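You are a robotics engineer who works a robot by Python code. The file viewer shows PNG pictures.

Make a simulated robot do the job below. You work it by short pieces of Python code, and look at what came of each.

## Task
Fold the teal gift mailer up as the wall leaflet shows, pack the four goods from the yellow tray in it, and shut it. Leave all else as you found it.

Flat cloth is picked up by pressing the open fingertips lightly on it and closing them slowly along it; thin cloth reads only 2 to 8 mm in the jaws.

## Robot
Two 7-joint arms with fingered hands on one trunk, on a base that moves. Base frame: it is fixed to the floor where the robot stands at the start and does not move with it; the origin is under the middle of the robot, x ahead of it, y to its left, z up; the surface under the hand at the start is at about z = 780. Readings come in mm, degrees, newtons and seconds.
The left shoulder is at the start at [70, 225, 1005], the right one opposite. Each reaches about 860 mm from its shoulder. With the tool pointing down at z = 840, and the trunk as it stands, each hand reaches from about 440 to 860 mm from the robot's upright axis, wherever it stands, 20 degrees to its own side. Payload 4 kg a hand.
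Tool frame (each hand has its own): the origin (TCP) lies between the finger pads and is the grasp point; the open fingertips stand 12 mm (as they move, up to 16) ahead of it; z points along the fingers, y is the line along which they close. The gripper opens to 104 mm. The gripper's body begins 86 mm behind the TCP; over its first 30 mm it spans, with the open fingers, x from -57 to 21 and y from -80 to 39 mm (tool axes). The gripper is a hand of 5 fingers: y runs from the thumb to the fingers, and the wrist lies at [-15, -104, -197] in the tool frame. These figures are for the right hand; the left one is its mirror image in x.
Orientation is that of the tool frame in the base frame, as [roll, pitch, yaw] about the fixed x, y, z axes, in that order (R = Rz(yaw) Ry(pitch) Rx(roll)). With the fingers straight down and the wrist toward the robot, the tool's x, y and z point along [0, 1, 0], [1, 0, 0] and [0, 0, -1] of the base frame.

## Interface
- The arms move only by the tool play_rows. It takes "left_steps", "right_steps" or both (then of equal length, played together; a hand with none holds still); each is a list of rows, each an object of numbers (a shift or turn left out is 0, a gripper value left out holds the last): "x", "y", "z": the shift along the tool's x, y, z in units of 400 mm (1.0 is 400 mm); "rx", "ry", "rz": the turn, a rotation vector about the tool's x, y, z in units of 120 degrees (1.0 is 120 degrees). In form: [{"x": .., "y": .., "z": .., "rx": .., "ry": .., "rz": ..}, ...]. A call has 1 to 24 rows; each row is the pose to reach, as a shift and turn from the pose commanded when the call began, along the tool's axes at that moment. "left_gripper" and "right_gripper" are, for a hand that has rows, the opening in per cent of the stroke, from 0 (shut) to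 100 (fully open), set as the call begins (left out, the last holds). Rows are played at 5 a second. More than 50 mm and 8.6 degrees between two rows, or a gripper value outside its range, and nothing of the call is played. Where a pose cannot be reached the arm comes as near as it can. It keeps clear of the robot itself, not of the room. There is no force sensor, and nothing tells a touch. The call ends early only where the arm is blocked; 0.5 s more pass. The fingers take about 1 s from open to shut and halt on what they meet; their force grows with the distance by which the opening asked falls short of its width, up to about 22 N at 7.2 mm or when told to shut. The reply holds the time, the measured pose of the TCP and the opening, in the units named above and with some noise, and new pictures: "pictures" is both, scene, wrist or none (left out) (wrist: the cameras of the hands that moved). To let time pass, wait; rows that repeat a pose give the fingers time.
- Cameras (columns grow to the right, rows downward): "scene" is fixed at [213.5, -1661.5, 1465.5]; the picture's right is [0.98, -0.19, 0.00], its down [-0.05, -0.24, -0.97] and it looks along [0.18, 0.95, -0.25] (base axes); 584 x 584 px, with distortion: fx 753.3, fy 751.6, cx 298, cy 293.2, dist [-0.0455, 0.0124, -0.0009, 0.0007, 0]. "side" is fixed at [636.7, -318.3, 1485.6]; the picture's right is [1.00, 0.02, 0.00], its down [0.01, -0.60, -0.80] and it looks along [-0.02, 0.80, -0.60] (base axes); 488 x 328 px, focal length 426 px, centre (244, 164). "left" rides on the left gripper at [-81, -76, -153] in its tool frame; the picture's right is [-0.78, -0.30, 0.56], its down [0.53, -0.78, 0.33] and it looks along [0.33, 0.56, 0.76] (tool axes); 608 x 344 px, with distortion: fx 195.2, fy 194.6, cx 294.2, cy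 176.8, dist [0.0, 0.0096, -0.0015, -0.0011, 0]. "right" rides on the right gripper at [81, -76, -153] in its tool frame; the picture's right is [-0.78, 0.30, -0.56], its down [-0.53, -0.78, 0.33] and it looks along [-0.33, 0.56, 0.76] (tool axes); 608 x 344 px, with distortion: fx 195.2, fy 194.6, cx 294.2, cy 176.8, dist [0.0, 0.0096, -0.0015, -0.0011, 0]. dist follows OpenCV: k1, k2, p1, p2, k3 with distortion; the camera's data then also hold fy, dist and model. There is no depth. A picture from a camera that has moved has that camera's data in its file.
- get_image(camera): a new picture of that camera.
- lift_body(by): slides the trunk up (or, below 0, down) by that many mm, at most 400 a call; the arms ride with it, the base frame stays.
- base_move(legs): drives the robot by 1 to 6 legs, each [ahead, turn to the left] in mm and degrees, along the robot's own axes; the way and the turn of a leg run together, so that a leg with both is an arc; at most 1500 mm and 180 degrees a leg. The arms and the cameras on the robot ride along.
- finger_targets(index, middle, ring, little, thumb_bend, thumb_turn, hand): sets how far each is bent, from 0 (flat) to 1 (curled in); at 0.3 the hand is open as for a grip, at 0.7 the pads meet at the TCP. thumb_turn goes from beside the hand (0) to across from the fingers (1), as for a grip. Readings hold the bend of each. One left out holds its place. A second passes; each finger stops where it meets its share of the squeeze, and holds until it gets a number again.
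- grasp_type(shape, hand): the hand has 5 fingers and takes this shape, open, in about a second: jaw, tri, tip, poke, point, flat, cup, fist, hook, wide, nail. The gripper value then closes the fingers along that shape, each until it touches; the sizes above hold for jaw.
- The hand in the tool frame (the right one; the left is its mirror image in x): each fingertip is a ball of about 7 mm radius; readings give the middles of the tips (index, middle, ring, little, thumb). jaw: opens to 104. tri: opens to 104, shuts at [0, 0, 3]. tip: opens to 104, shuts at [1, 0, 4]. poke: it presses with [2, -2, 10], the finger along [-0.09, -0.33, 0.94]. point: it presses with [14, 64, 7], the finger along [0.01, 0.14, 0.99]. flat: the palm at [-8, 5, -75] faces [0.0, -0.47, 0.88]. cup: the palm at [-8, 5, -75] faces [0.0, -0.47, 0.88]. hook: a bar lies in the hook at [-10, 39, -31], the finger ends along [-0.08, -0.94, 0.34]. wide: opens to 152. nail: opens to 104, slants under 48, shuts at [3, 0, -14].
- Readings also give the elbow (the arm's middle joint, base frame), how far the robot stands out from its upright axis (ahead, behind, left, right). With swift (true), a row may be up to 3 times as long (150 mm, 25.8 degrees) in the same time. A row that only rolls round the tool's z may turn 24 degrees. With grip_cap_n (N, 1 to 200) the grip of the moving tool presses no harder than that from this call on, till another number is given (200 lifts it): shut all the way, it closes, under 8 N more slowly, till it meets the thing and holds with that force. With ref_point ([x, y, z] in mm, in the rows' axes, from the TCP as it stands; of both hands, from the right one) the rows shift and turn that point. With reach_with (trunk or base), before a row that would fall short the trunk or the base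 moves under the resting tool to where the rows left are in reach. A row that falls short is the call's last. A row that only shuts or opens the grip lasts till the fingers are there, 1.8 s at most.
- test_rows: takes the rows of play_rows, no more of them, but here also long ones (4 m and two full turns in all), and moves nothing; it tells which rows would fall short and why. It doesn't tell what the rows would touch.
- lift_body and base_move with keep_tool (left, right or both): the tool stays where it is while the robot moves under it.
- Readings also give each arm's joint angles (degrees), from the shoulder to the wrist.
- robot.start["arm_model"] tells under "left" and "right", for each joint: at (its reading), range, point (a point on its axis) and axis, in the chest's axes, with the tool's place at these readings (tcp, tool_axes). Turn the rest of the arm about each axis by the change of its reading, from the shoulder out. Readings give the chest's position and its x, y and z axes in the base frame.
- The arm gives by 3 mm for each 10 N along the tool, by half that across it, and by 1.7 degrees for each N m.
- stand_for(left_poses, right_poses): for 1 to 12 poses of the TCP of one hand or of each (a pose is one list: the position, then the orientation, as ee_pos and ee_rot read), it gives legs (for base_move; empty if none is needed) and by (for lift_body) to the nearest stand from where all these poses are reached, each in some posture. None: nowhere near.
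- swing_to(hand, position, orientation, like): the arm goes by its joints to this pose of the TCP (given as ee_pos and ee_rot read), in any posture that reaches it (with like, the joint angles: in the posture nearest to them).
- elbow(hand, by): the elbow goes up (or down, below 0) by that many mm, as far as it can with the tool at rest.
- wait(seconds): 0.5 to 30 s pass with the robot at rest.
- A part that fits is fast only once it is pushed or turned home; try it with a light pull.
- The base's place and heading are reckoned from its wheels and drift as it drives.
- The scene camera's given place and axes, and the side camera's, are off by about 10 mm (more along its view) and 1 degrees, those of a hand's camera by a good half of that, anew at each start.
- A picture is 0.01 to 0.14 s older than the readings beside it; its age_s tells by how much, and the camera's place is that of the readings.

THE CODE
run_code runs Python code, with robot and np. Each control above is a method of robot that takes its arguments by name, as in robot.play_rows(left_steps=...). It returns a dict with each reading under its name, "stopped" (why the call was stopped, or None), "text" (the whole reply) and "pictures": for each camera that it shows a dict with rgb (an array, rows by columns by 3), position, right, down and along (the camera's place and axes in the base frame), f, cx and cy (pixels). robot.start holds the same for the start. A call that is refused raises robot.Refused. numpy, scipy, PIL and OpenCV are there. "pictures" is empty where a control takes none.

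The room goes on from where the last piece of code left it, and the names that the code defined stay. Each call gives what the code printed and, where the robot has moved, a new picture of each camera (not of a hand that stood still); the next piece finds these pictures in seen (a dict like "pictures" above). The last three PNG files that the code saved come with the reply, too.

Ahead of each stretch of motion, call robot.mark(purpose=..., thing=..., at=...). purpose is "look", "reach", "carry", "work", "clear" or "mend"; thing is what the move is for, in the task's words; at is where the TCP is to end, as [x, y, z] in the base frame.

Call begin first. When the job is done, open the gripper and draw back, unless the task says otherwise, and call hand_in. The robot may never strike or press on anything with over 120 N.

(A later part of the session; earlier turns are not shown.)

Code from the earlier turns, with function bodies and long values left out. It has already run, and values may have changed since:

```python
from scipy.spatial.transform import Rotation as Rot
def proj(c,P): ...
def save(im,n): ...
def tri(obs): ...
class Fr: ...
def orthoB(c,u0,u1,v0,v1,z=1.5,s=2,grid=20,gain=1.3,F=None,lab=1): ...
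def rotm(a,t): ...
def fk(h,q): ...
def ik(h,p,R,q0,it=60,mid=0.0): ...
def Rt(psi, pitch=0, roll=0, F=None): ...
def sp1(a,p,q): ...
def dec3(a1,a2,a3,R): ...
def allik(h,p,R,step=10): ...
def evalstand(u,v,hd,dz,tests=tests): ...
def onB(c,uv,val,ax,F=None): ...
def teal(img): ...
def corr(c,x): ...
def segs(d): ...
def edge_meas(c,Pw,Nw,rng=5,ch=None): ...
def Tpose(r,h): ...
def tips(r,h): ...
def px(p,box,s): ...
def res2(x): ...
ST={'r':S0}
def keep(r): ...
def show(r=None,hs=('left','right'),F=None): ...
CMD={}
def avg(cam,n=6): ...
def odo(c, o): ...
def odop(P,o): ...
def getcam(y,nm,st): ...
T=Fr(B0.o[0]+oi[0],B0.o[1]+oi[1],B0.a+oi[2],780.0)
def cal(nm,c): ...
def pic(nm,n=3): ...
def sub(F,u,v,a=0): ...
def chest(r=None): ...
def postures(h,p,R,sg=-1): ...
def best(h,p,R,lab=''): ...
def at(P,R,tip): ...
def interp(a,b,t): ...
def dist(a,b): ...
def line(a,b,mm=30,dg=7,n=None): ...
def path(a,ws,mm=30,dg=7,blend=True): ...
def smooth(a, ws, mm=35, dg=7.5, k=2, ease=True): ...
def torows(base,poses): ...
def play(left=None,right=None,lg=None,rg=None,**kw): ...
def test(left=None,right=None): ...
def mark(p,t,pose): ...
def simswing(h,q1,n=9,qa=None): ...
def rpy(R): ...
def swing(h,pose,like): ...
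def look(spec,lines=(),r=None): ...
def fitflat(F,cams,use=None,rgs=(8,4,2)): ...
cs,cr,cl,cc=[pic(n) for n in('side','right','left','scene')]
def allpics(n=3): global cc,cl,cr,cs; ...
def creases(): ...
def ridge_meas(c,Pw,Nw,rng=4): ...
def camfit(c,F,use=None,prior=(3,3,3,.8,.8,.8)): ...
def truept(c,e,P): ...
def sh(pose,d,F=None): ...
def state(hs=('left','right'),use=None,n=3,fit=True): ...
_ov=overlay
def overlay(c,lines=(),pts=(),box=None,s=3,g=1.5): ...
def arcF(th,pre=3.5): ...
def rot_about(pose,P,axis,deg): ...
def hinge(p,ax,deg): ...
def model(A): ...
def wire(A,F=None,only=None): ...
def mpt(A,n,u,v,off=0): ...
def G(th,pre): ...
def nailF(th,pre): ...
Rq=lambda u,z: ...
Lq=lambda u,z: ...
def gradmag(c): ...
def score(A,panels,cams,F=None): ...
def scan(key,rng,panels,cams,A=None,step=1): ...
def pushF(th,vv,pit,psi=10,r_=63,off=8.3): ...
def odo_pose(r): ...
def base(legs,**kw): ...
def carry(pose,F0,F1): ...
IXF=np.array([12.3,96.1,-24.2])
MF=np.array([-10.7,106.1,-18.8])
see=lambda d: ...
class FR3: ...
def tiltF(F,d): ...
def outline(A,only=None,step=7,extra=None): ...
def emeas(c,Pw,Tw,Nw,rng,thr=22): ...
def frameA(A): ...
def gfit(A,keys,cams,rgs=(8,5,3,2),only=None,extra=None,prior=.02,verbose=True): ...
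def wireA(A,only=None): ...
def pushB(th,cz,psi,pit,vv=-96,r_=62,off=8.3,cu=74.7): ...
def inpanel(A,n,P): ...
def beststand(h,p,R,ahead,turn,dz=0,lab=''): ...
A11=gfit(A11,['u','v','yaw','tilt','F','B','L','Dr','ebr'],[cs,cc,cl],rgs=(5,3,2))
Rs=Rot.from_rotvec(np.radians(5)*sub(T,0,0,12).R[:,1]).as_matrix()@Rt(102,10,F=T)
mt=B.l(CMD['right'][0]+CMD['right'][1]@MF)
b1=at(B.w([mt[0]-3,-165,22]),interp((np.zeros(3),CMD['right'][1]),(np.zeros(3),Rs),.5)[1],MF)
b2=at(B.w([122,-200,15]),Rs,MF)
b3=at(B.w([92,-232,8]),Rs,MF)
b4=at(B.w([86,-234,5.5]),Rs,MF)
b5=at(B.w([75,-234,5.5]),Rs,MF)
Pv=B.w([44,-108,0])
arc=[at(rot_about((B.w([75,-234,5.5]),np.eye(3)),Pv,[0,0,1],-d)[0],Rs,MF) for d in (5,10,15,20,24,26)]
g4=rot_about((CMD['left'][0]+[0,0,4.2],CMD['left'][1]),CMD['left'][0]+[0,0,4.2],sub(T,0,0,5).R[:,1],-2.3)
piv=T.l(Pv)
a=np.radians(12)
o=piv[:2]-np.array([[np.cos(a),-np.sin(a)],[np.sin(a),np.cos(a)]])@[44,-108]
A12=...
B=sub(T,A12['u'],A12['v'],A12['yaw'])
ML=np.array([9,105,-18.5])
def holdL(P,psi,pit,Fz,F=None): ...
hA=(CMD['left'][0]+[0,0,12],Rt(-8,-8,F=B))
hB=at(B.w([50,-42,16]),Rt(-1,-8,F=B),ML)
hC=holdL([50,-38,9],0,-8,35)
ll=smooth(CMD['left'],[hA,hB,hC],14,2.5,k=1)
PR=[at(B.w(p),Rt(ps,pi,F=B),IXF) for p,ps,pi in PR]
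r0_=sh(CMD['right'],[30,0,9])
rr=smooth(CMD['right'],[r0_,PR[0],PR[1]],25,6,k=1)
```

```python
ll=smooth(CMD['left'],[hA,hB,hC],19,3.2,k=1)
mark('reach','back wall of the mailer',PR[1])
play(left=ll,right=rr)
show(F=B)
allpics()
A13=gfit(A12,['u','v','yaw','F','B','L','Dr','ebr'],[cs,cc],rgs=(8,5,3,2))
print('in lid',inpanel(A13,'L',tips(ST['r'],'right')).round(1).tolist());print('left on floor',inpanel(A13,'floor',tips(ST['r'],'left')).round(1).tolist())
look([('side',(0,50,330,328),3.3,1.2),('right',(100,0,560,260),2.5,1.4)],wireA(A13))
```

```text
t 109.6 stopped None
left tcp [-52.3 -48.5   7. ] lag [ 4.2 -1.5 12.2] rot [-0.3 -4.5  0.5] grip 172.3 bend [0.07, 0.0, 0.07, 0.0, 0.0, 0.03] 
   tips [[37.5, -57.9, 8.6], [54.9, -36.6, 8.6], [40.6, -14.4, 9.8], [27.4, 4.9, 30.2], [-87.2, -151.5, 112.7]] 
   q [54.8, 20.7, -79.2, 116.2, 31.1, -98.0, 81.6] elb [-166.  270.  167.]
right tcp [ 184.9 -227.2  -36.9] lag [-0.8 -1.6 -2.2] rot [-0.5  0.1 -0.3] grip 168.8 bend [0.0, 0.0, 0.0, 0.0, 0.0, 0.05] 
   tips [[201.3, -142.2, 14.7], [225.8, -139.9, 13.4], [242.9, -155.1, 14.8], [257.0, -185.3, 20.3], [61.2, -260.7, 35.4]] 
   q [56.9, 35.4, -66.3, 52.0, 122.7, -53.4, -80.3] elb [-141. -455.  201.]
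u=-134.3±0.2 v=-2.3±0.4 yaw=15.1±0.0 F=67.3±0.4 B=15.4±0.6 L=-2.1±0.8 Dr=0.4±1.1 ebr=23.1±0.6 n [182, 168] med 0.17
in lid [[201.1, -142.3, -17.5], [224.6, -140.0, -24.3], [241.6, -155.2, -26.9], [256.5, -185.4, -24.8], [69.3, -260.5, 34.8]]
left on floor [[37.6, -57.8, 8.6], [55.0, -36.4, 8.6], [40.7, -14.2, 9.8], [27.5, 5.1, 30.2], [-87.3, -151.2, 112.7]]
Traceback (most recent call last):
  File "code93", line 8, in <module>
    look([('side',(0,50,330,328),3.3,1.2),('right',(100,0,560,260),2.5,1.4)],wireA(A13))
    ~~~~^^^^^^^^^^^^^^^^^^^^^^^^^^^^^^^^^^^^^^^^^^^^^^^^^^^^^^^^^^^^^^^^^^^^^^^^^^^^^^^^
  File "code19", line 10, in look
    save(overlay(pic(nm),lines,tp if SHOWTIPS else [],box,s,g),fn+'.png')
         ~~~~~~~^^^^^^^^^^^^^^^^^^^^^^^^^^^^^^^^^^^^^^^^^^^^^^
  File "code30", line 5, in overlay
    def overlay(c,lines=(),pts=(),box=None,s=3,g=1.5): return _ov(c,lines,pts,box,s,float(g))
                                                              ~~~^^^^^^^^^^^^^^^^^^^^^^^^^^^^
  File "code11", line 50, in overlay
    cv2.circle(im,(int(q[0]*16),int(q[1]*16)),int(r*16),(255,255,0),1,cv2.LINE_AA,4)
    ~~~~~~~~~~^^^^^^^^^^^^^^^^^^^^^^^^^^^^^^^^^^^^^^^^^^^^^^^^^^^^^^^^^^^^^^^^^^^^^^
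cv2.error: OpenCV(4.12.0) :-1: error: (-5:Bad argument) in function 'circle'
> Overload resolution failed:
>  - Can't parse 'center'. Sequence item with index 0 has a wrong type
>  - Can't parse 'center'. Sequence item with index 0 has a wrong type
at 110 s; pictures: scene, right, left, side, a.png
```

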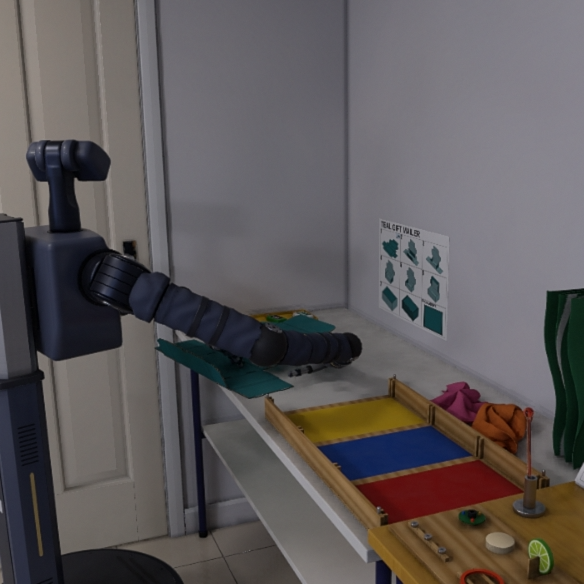

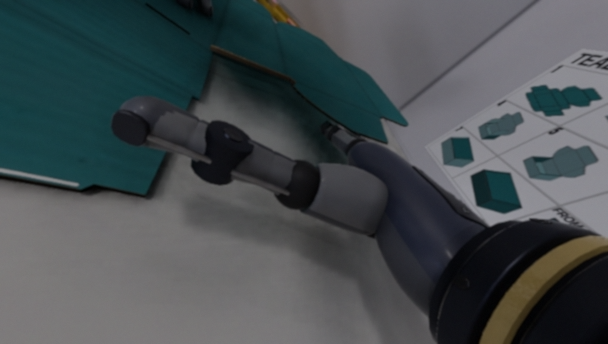

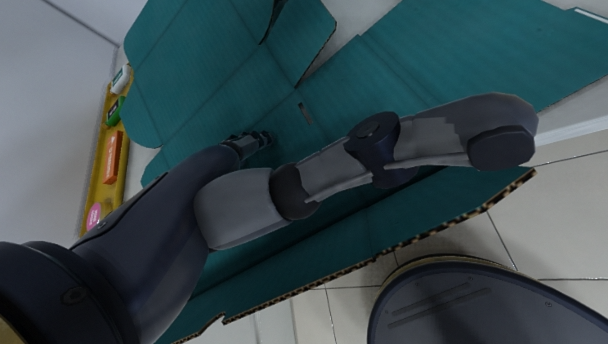

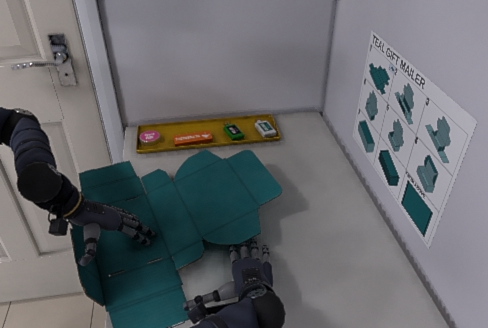

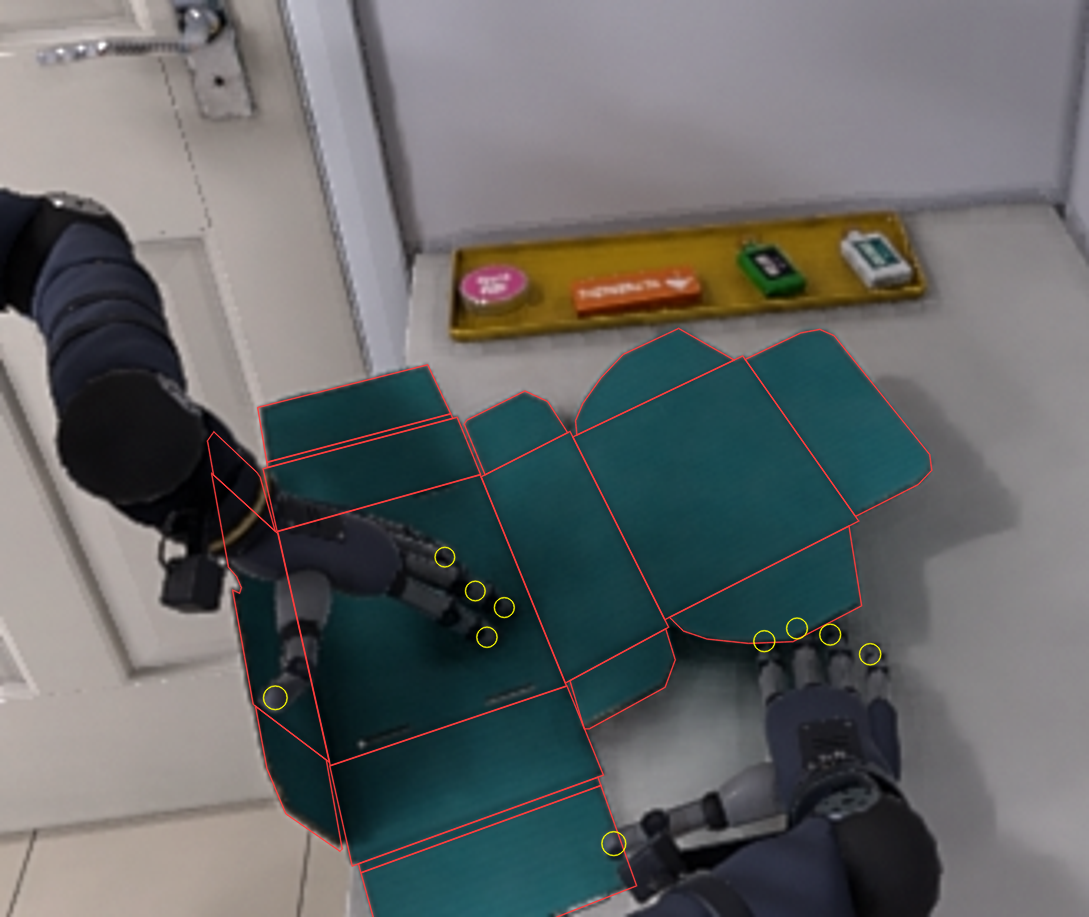

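```python
def overlay(c,lines=(),pts=(),box=None,s=3,g=1.5):
    ok=[p for p in pts if np.all(np.abs(np.nan_to_num(proj(c,np.asarray(p,float)),nan=1e9))<3000)]
    return _ov(c,lines,ok,box,s,float(g))
rr=smooth(CMD['right'],PR[2:7],15,4,k=1); print(len(rr))
mark('work','back wall of the mailer',rr[-1])
play(right=rr)
show(F=B)
allpics()
A14=gfit({**A13,'B':86,'L':3},['u','v','yaw','F','B','L','Dr','ebr'],[cs,cc],rgs=(14,8,5,3,2))
print('in wall',inpanel(A14,'B',tips(ST['r'],'right')).round(1).tolist());print('left on floor',inpanel(A14,'floor',tips(ST['r'],'left')).round(1).tolist())
look([('side',(0,30,330,328),3.1,1.2),('right',(100,0,560,260),2.5,1.4)],wireA(A14))
```

```text
12
t 112.5 stopped None
left tcp [-52.7 -46.4   4.6] lag [3.9 0.6 9.8] rot [-0.3 -4.1  1.2] grip 170.7 bend [0.07, 0.0, 0.0, 0.0, 0.0, 0.04] 
   tips [[38.9, -57.2, 8.0], [59.7, -35.0, 8.5], [48.1, -4.2, 14.8], [26.5, 7.9, 27.2], [-85.6, -149.9, 110.6]] 
   q [54.7, 20.8, -79.1, 116.1, 31.3, -98.1, 81.9] elb [-164.  272.  166.]
right tcp [ 111.1 -166.5   27.3] lag [ 1.4 -1.  -3. ] rot [-0.2  0.4 -0.5] grip 170.5 bend [0.0, 0.0, 0.0, 0.0, 0.0, 0.05] 
   tips [[89.9, -85.3, 81.0], [107.0, -70.5, 78.2], [129.2, -75.9, 79.3], [155.9, -96.1, 84.5], [17.9, -254.2, 100.0]] 
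   q [61.9, 34.7, -67.1, 62.4, 121.9, -72.3, -83.5] elb [-126. -450.  220.]
u=-138.5±0.3 v=0.2±0.4 yaw=14.8±0.1 F=67.4±0.4 B=81.8±0.4 L=0.9±0.6 Dr=1.7±0.9 ebr=23.1±0.9 n [132, 203] med 0.23
in wall [[156.6, -88.3, -6.5], [156.2, -73.4, -23.8], [160.5, -78.8, -45.6], [169.4, -98.9, -71.3], [165.2, -257.4, 66.9]]
left on floor [[42.7, -60.4, 8.0], [63.4, -38.1, 8.5], [51.7, -7.3, 14.8], [30.1, 4.7, 27.2], [-81.5, -153.4, 110.6]]
at 113 s; pictures: scene, right, side, a.png, b.png
```

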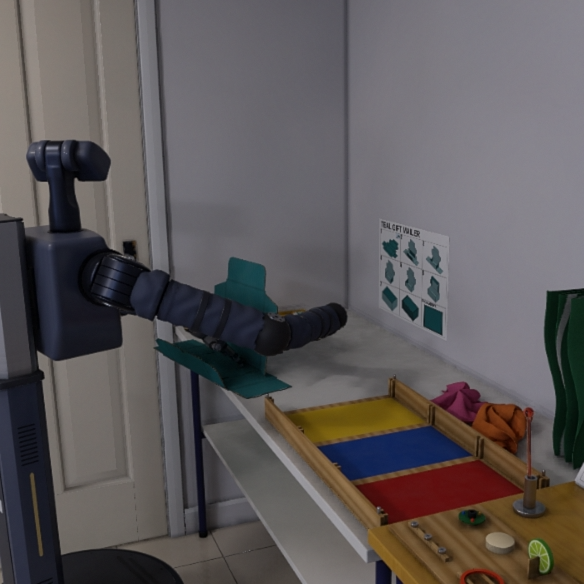

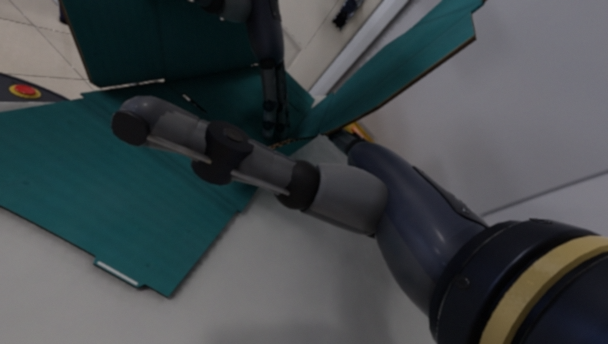

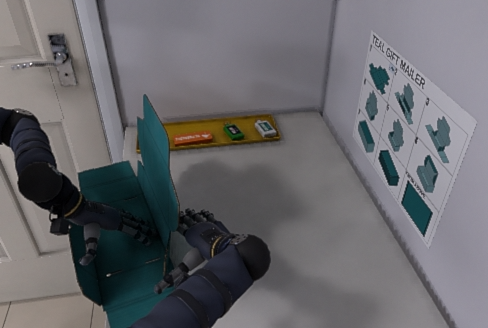

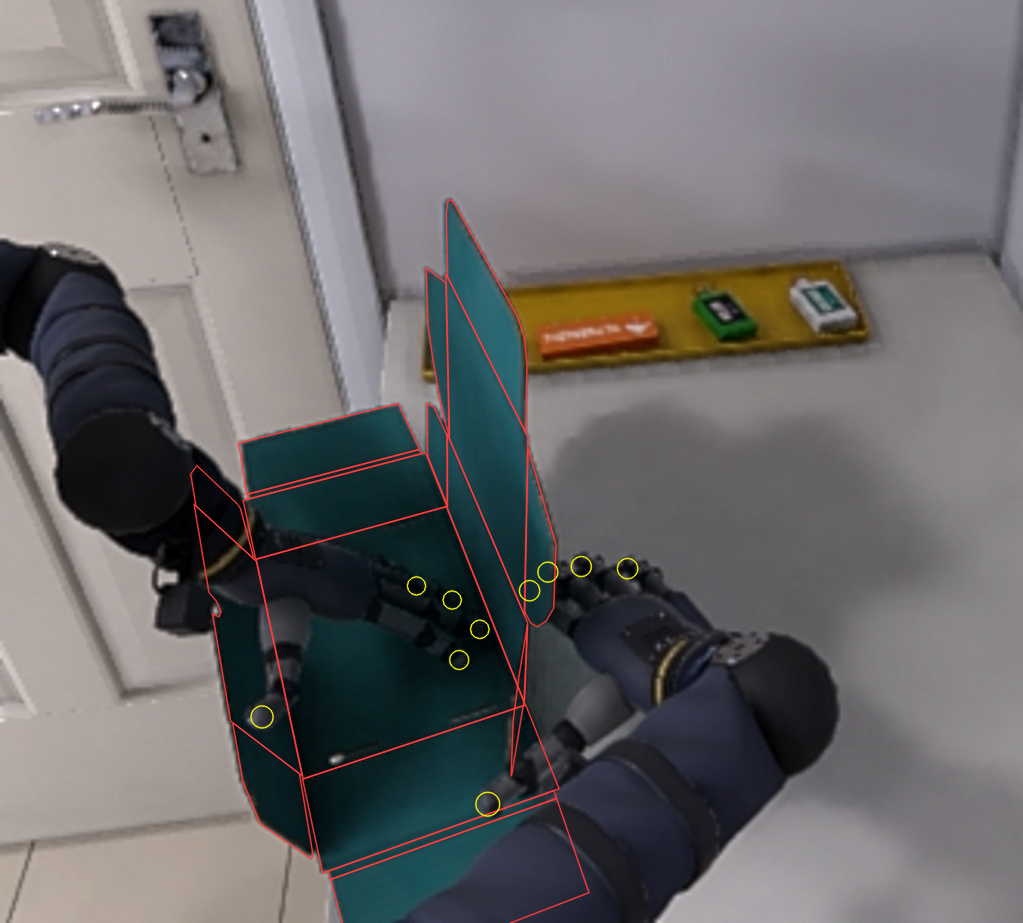

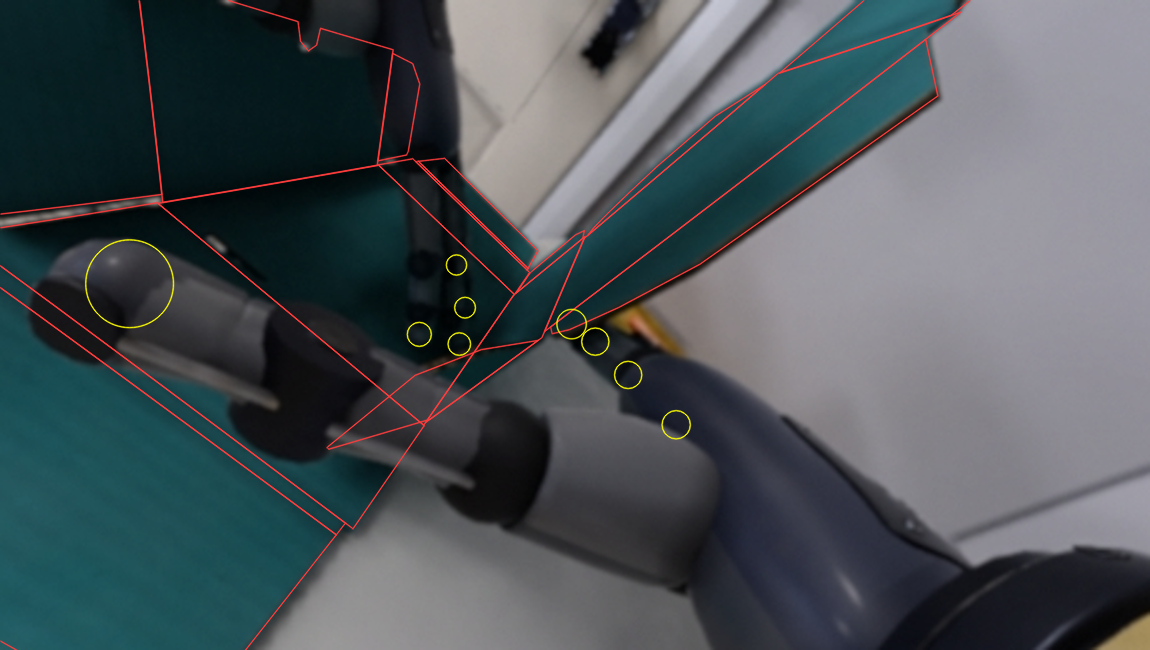

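```python
B=sub(T,A14['u'],A14['v'],A14['yaw'])
LI2=np.array(ST['r']['left_fingertips'][0]); print(LI2)
pI=B.l(tips(ST['r'],'left')[0])
act=at(B.w([pI[0]-5,pI[1],8.5]),Rt(0,1,F=B),LI2); Fz=24
hD=(act[0]+[0,0,-0.3*Fz],Rt(0,1-1.7*Fz*0.08,F=B))
ws=[at(B.w(p),Rt(ps,pi,F=B),IXF) for p,ps,pi in(((57,-85,79),103,12),((28,-85,66),104,5))]
rr=smooth(CMD['right'],ws,10,3,k=1); ll=line(CMD['left'],hD,n=4)
print(len(rr)); test(left=ll,right=rr)
mark('work','back wall of the mailer',rr[-1])
play(left=ll,right=rr)
show(F=B)
allpics()
A15=gfit({**A14,'B':128,'L':-3,'ebr':3},['u','v','yaw','tilt','F','B','L','K'],[cs,cc],rgs=(14,8,5,3,2))
print('in wall',inpanel(A15,'B',tips(ST['r'],'right')).round(1).tolist());print('left on floor',inpanel(A15,'floor',tips(ST['r'],'left')).round(1).tolist())
look([('side',(0,30,330,328),3.1,1.2),('right',(100,0,560,260),2.5,1.4)],wireA(A15))
```

```text
[-12.8  89.5 -18.5]
7
every row is in reach
left fingertips at the last pose, as now bent (base frame): [[405.0, 324.0, 786.0], [413.0, 352.0, 791.0], [389.0, 375.0, 795.0], [362.0, 376.0, 804.0], [318.0, 179.0, 864.0]]
right fingertips at the last pose, as now bent (base frame): [[408.0, 297.0, 843.0], [417.0, 316.0, 838.0], [439.0, 324.0, 842.0], [470.0, 320.0, 852.0], [426.0, 120.0, 897.0]]
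t 114.3 stopped None
left tcp [-49.  -47.5  -8. ] lag [ 2.5  0.1 10.8] rot [-0.5 -4.8  0.8] grip 170.8 bend [0.06, 0.0, 0.0, 0.0, 0.0, 0.04] 
   tips [[41.1, -60.1, 15.2], [55.7, -34.7, 16.0], [47.6, -5.8, 23.1], [24.0, 6.4, 30.8], [-103.8, -150.9, 87.6]] 
   q [52.2, 22.7, -86.1, 120.4, 14.4, -96.1, 86.5] elb [-176.  277.  156.]
right tcp [  67.8 -174.6   35.5] lag [ 5.2 -1.8  2. ] rot [ 1.5  0.9 -2. ] grip 174.6 bend [0.0, 0.0, 0.0, 0.0, 0.0, 0.05] 
   tips [[44.9, -80.5, 76.7], [57.8, -71.1, 67.0], [80.1, -75.1, 69.7], [107.4, -92.6, 79.4], [-24.4, -251.2, 120.8]] 
   q [65.2, 41.3, -73.6, 80.9, 112.8, -68.2, -70.1] elb [-135. -483.  242.]
u=-139.5±0.3 v=-0.1±0.7 yaw=14.0±0.1 tilt=0.6±0.2 F=70.0±0.6 B=114.1±0.6 L=2.2±1.2 K=1.3±1.5 n [117, 149] med 0.3
in wall [[154.0, -80.1, -5.0], [139.8, -70.5, -12.6], [132.9, -74.1, -34.0], [130.2, -91.3, -63.0], [221.6, -251.8, 37.6]]
left on floor [[43.0, -59.6, 14.3], [57.3, -33.9, 15.1], [49.0, -5.2, 22.4], [25.2, 6.7, 30.3], [-99.8, -152.5, 88.1]]
at 114 s; pictures: scene, right, left, side, a.png, b.png
```

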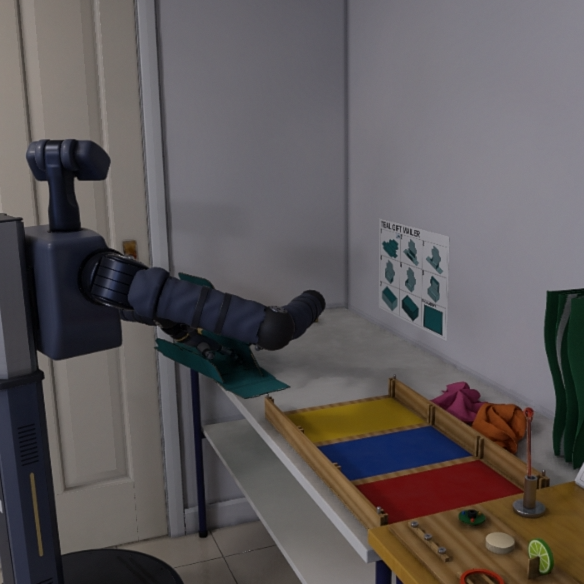

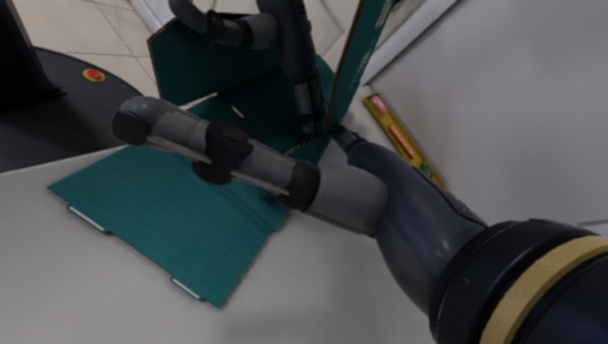

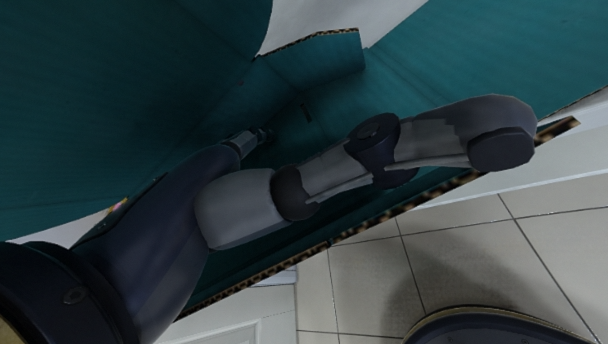

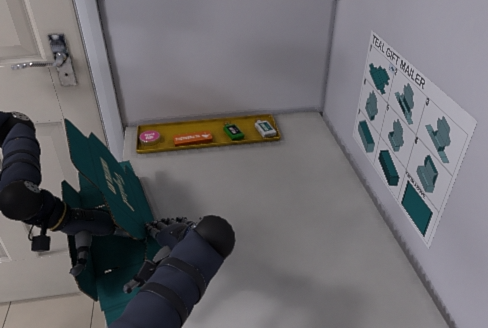

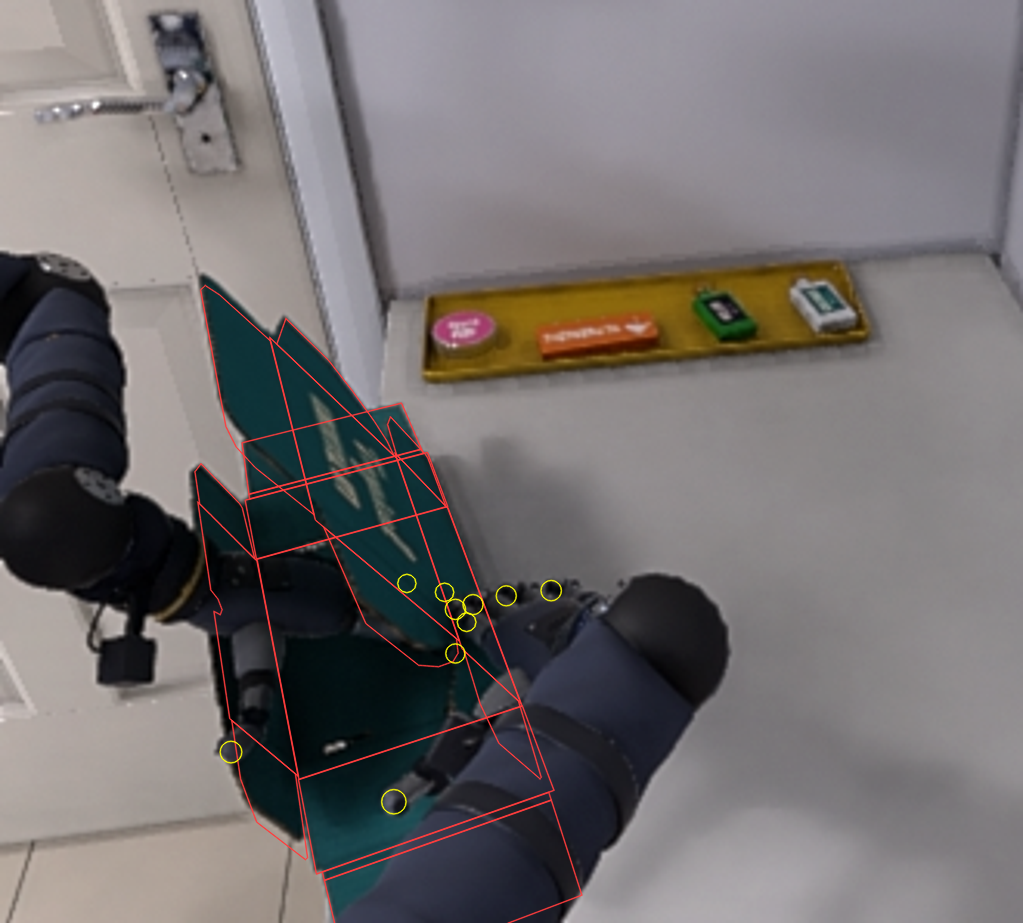

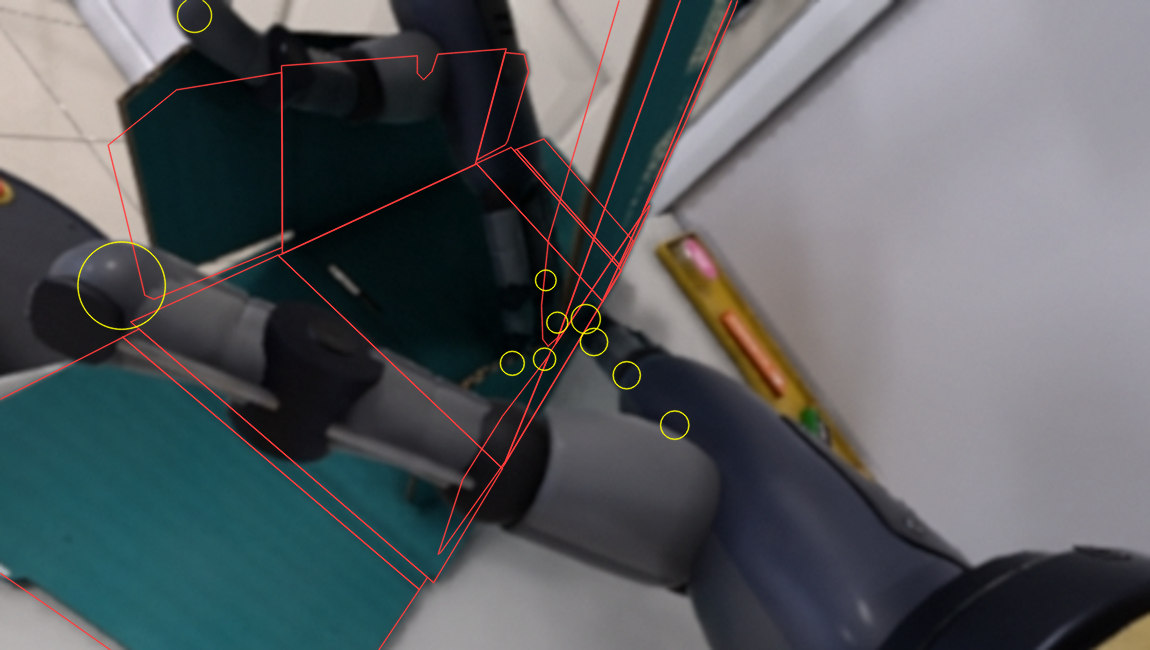

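```python
A15=gfit({**A15,'ebr':22,'roll':-3,'z':4,'Sr':-3},['u','v','z','yaw','tilt','roll','F','B','L','Sr','ebr'],[cs,cc,cr],rgs=(8,5,3,2))
SHOWTIPS=False
save(overlay(cl,wireA(A15),[],(200,0,440,180),5,1.6),'a.png')
save(overlay(cr,wireA(A15),[],(180,60,400,260),5,2.2),'b.png')
save(overlay(cc,wireA(A15),[],(140,260,340,410),5.5,1.5),'c.png')
```

```text
u=-139.9±0.1 v=1.5±0.1 z=5.6±0.4 yaw=14.0±0.0 tilt=0.7±0.2 roll=-1.4±0.2 F=67.3±0.7 B=115.4±0.4 L=0.4±0.5 Sr=-5.1±0.4 ebr=8.7±1.1 n [123, 152, 97] med 0.32
at 114 s; pictures: a.png, b.png, c.png
```

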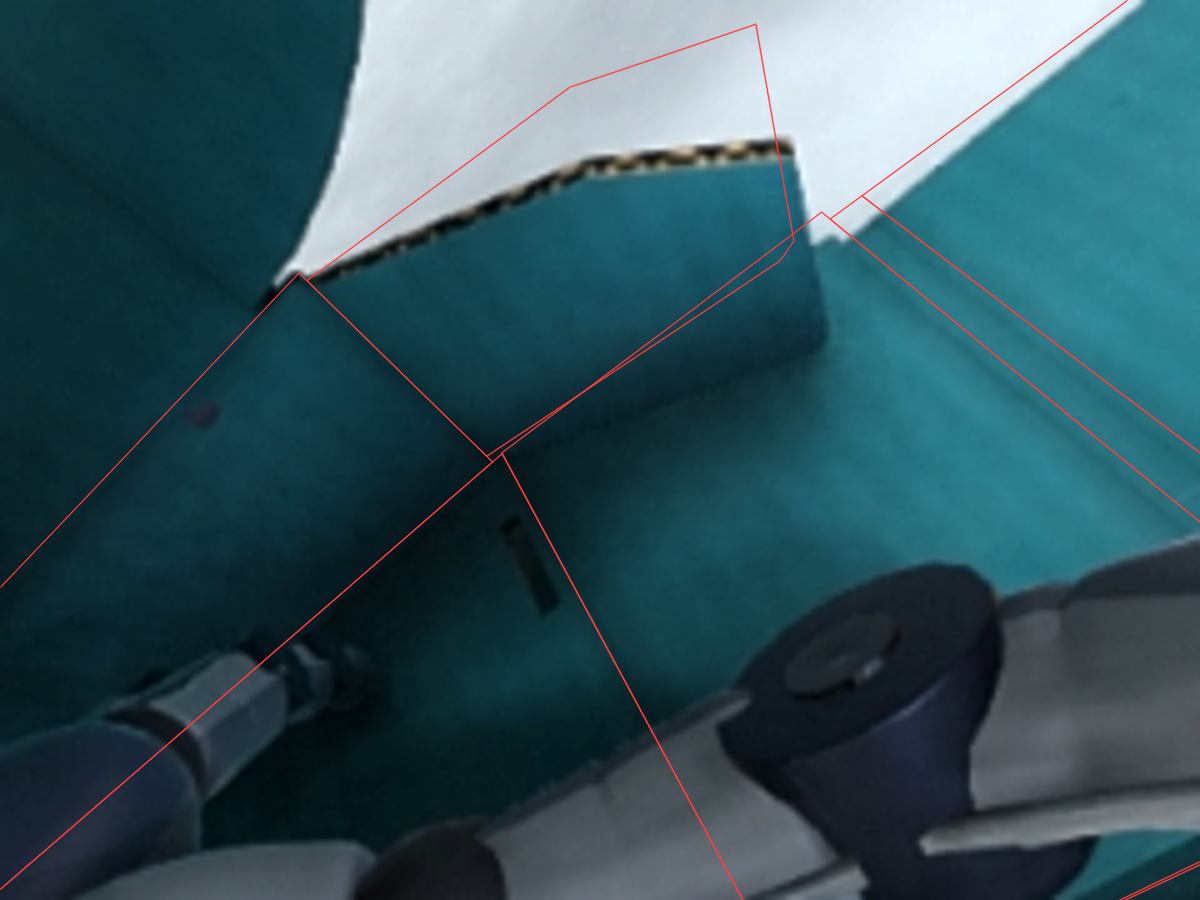

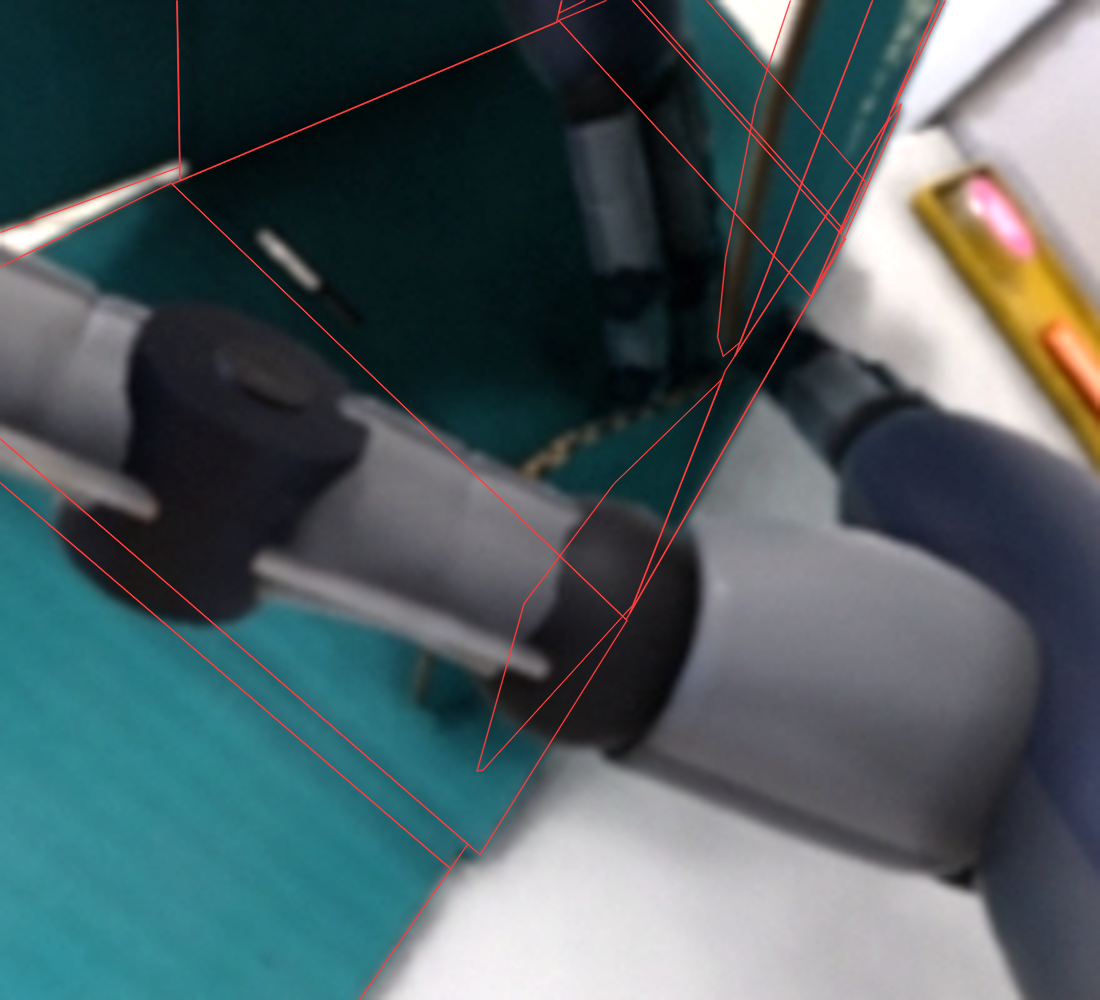

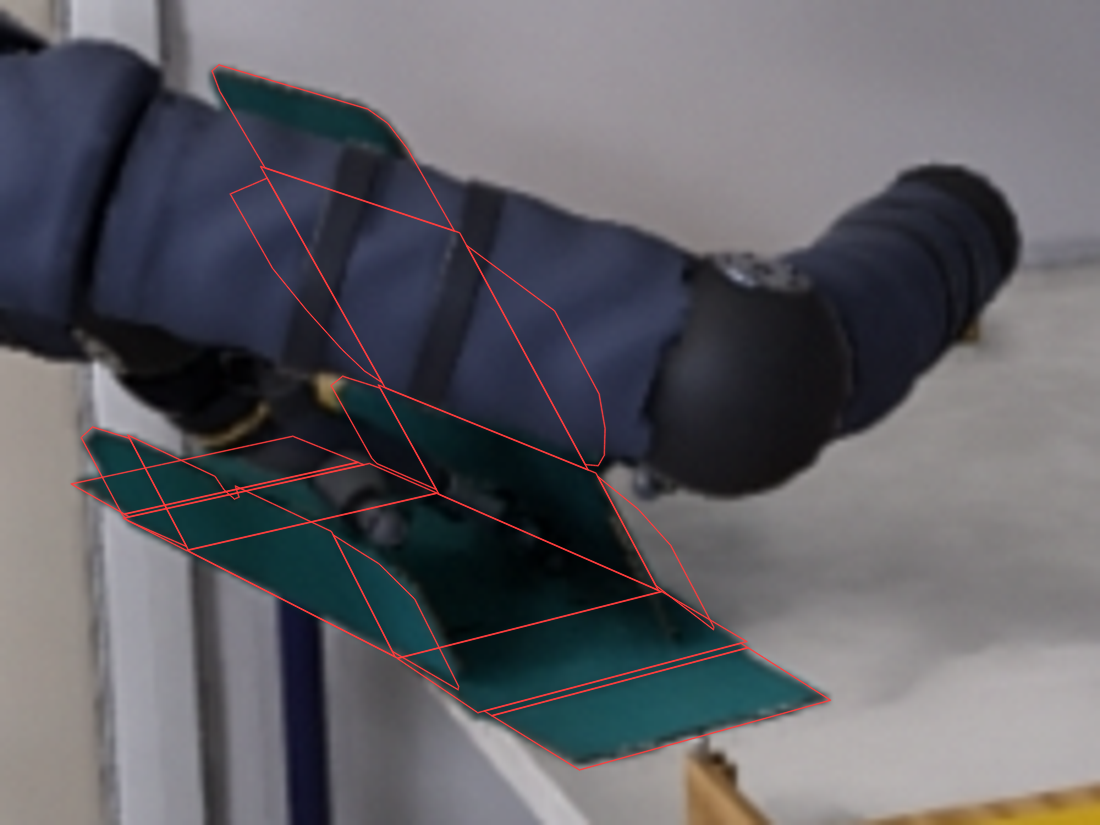

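```python
print(ST['r']['right_fingertips'][:2], B.l(CMD['right'][0]+CMD['right'][1]@IXF).round(1))
hE=rot_about((CMD['left'][0]+[0,0,7.5],CMD['left'][1]),CMD['left'][0]+[0,0,7.5],B.R[:,1],-3.2)
mark('work','back wall of the mailer',CMD['right'])
play(left=line(CMD['left'],hE,n=3))
show(F=B)
allpics()
A16=gfit({**A15,'B':124,'ebr':22},['u','v','z','yaw','tilt','roll','F','B','L','Sr'],[cs,cc,cr],rgs=(8,5,3,2))
print('in wall',inpanel(A16,'B',tips(ST['r'],'right')).round(1).tolist());print('left on floor',inpanel(A16,'floor',tips(ST['r'],'left')).round(1).tolist())
save(overlay(cl,wireA(A16),[],(150,0,500,250),3.2,1.6),'a.png')
save(overlay(cc,wireA(A16),[],(140,260,340,410),5.5,1.5),'c.png')
```

```text
[[3.2, 101.0, -29.6], [-11.5, 106.3, -19.3]] [ 28. -85.  66.]
t 115.4 stopped None
left tcp [-50.4 -46.8  -6.8] lag [1.  0.8 4.5] rot [-0.2 -2.5  1. ] grip 170.1 bend [0.08, 0.02, 0.0, 0.0, 0.0, 0.04] 
   tips [[36.8, -58.0, 14.9], [51.9, -33.3, 16.8], [47.1, -1.3, 25.2], [21.7, 7.1, 33.4], [-106.4, -150.1, 88.3]] 
   q [52.0, 22.3, -86.6, 120.8, 13.2, -97.1, 86.9] elb [-177.  275.  155.]
right tcp [  64.3 -173.2   31.8] lag [ 1.7 -0.3 -1.7] rot [ 0.7  0.7 -0.6] grip 170.6 bend [0.0, 0.0, 0.0, 0.0, 0.0, 0.05] 
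   tips [[33.3, -81.1, 71.5], [51.6, -69.5, 61.6], [74.1, -72.8, 64.5], [101.7, -89.5, 74.6], [-26.3, -250.7, 118.0]] 
   q [65.4, 41.0, -74.1, 81.4, 112.0, -68.7, -70.2] elb [-132. -483.  243.]
u=-139.3±0.2 v=1.1±0.1 z=1.8±0.3 yaw=11.8±0.0 tilt=4.0±0.2 roll=-0.1±0.1 F=67.9±0.6 B=122.1±0.3 L=-1.1±0.4 Sr=-0.6±0.4 n [102, 92, 77] med 0.23
in wall [[145.4, -81.4, -5.5], [127.2, -68.6, -14.2], [116.3, -70.8, -34.1], [107.5, -86.2, -62.9], [210.4, -254.7, 9.8]]
left on floor [[41.1, -57.2, 8.2], [55.0, -31.8, 9.5], [49.1, -0.3, 18.9], [23.9, 6.7, 28.9], [-91.8, -158.0, 89.1]]
at 116 s; pictures: scene, right, side, a.png, c.png
```

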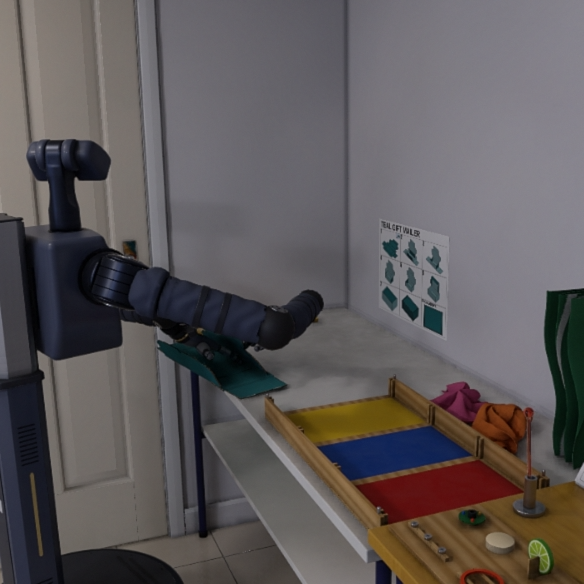

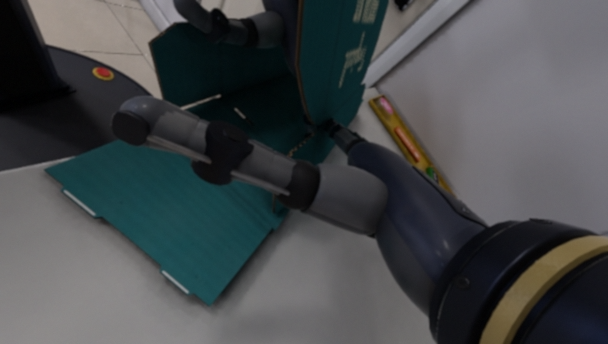

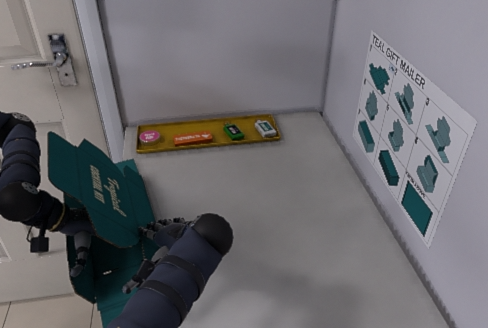

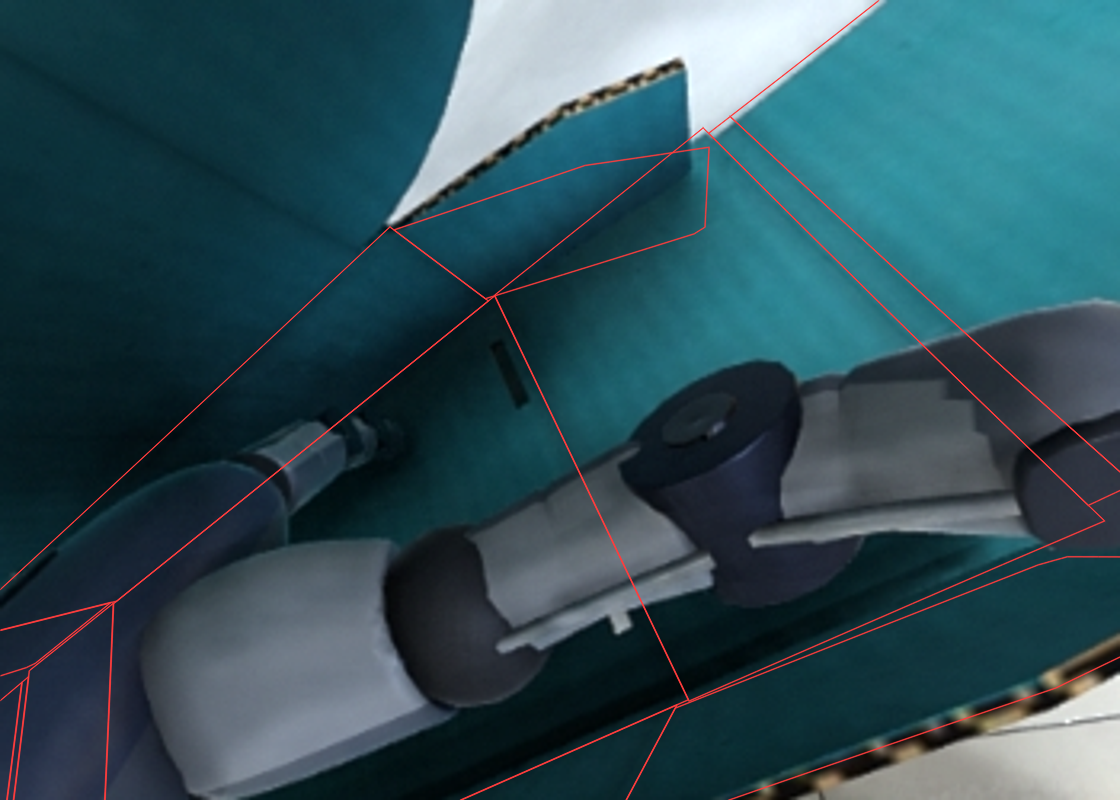

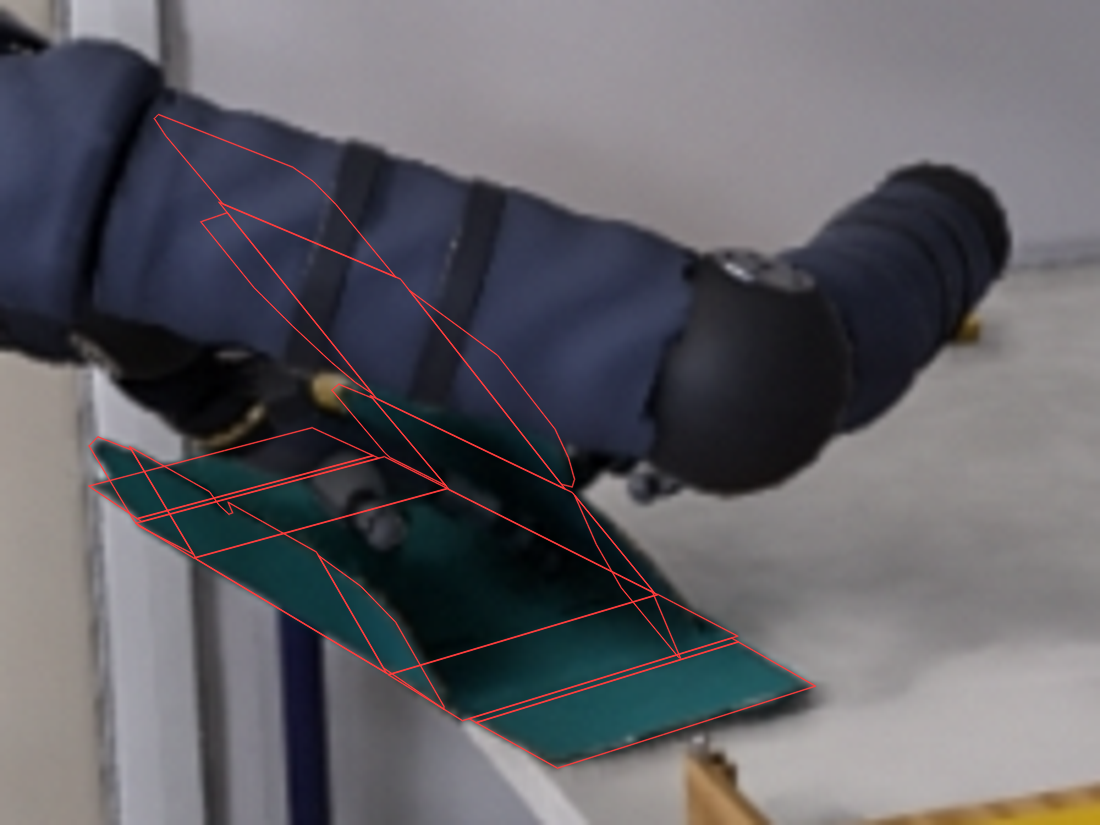

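```python
B=sub(T,A16['u'],A16['v'],A16['yaw'])
hF=interp(hE,hD,.8)
p10=at(B.w([25,-83,57]),Rt(106,3,F=B),IXF)
print(B.l(CMD['right'][0]+CMD['right'][1]@IXF).round(1))
play(left=line(CMD['left'],hF,n=2),right=line(CMD['right'],p10,n=3))
show(F=B)
allpics()
A17=gfit({**A16,'B':131,'ebr':3,'tilt':1,'z':0,'roll':0},['u','v','yaw','tilt','F','B','L','K'],[cs,cc,cr],rgs=(8,5,3,2))
print('in wall',inpanel(A17,'B',tips(ST['r'],'right')).round(1).tolist());print('left on floor',inpanel(A17,'floor',tips(ST['r'],'left')).round(1).tolist())
save(overlay(cs,wireA(A17),[],(0,80,300,328),3.5,1.3),'a.png')
```

```text
[ 33.  -84.5  66. ]
t 116.8 stopped None
left tcp [-46.3 -51.8  -9. ] lag [ 2.1 -0.5  8.3] rot [-0. -3.  1.] grip 170.6 bend [0.07, 0.01, 0.0, 0.0, 0.0, 0.04] 
   tips [[42.8, -57.9, 10.1], [57.1, -33.5, 10.3], [48.5, 0.1, 20.8], [24.3, 6.0, 28.6], [-93.4, -157.6, 88.1]] 
   q [51.9, 22.4, -85.6, 119.9, 15.4, -96.4, 86.1] elb [-190.  264.  154.]
right tcp [  65.  -170.1   26.3] lag [ 2.1  0.6 -1.5] rot [ 0.5  0.7 -0.7] grip 170.0 bend [0.0, 0.0, 0.0, 0.0, 0.0, 0.05] 
   tips [[31.0, -79.5, 58.5], [48.6, -65.9, 52.3], [71.1, -68.4, 55.5], [99.1, -83.7, 66.4], [-23.8, -247.6, 114.4]] 
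   q [65.2, 42.0, -75.4, 84.9, 109.1, -66.7, -66.5] elb [-108. -494.  243.]
u=-135.5±0.2 v=5.7±0.2 yaw=9.6±0.1 tilt=1.5±0.2 F=69.1±0.6 B=131.5±0.4 L=1.4±0.7 K=-4.4±1.2 n [106, 99, 86] med 0.31
in wall [[145.5, -82.4, -3.3], [129.4, -68.1, -11.6], [116.3, -69.8, -30.3], [104.8, -84.1, -58.6], [218.9, -252.7, -5.4]]
left on floor [[40.7, -60.2, 8.3], [54.1, -35.2, 8.3], [44.5, -2.0, 19.1], [20.3, 2.9, 27.6], [-89.6, -165.3, 89.1]]
at 117 s; pictures: scene, right, left, side, a.png
```

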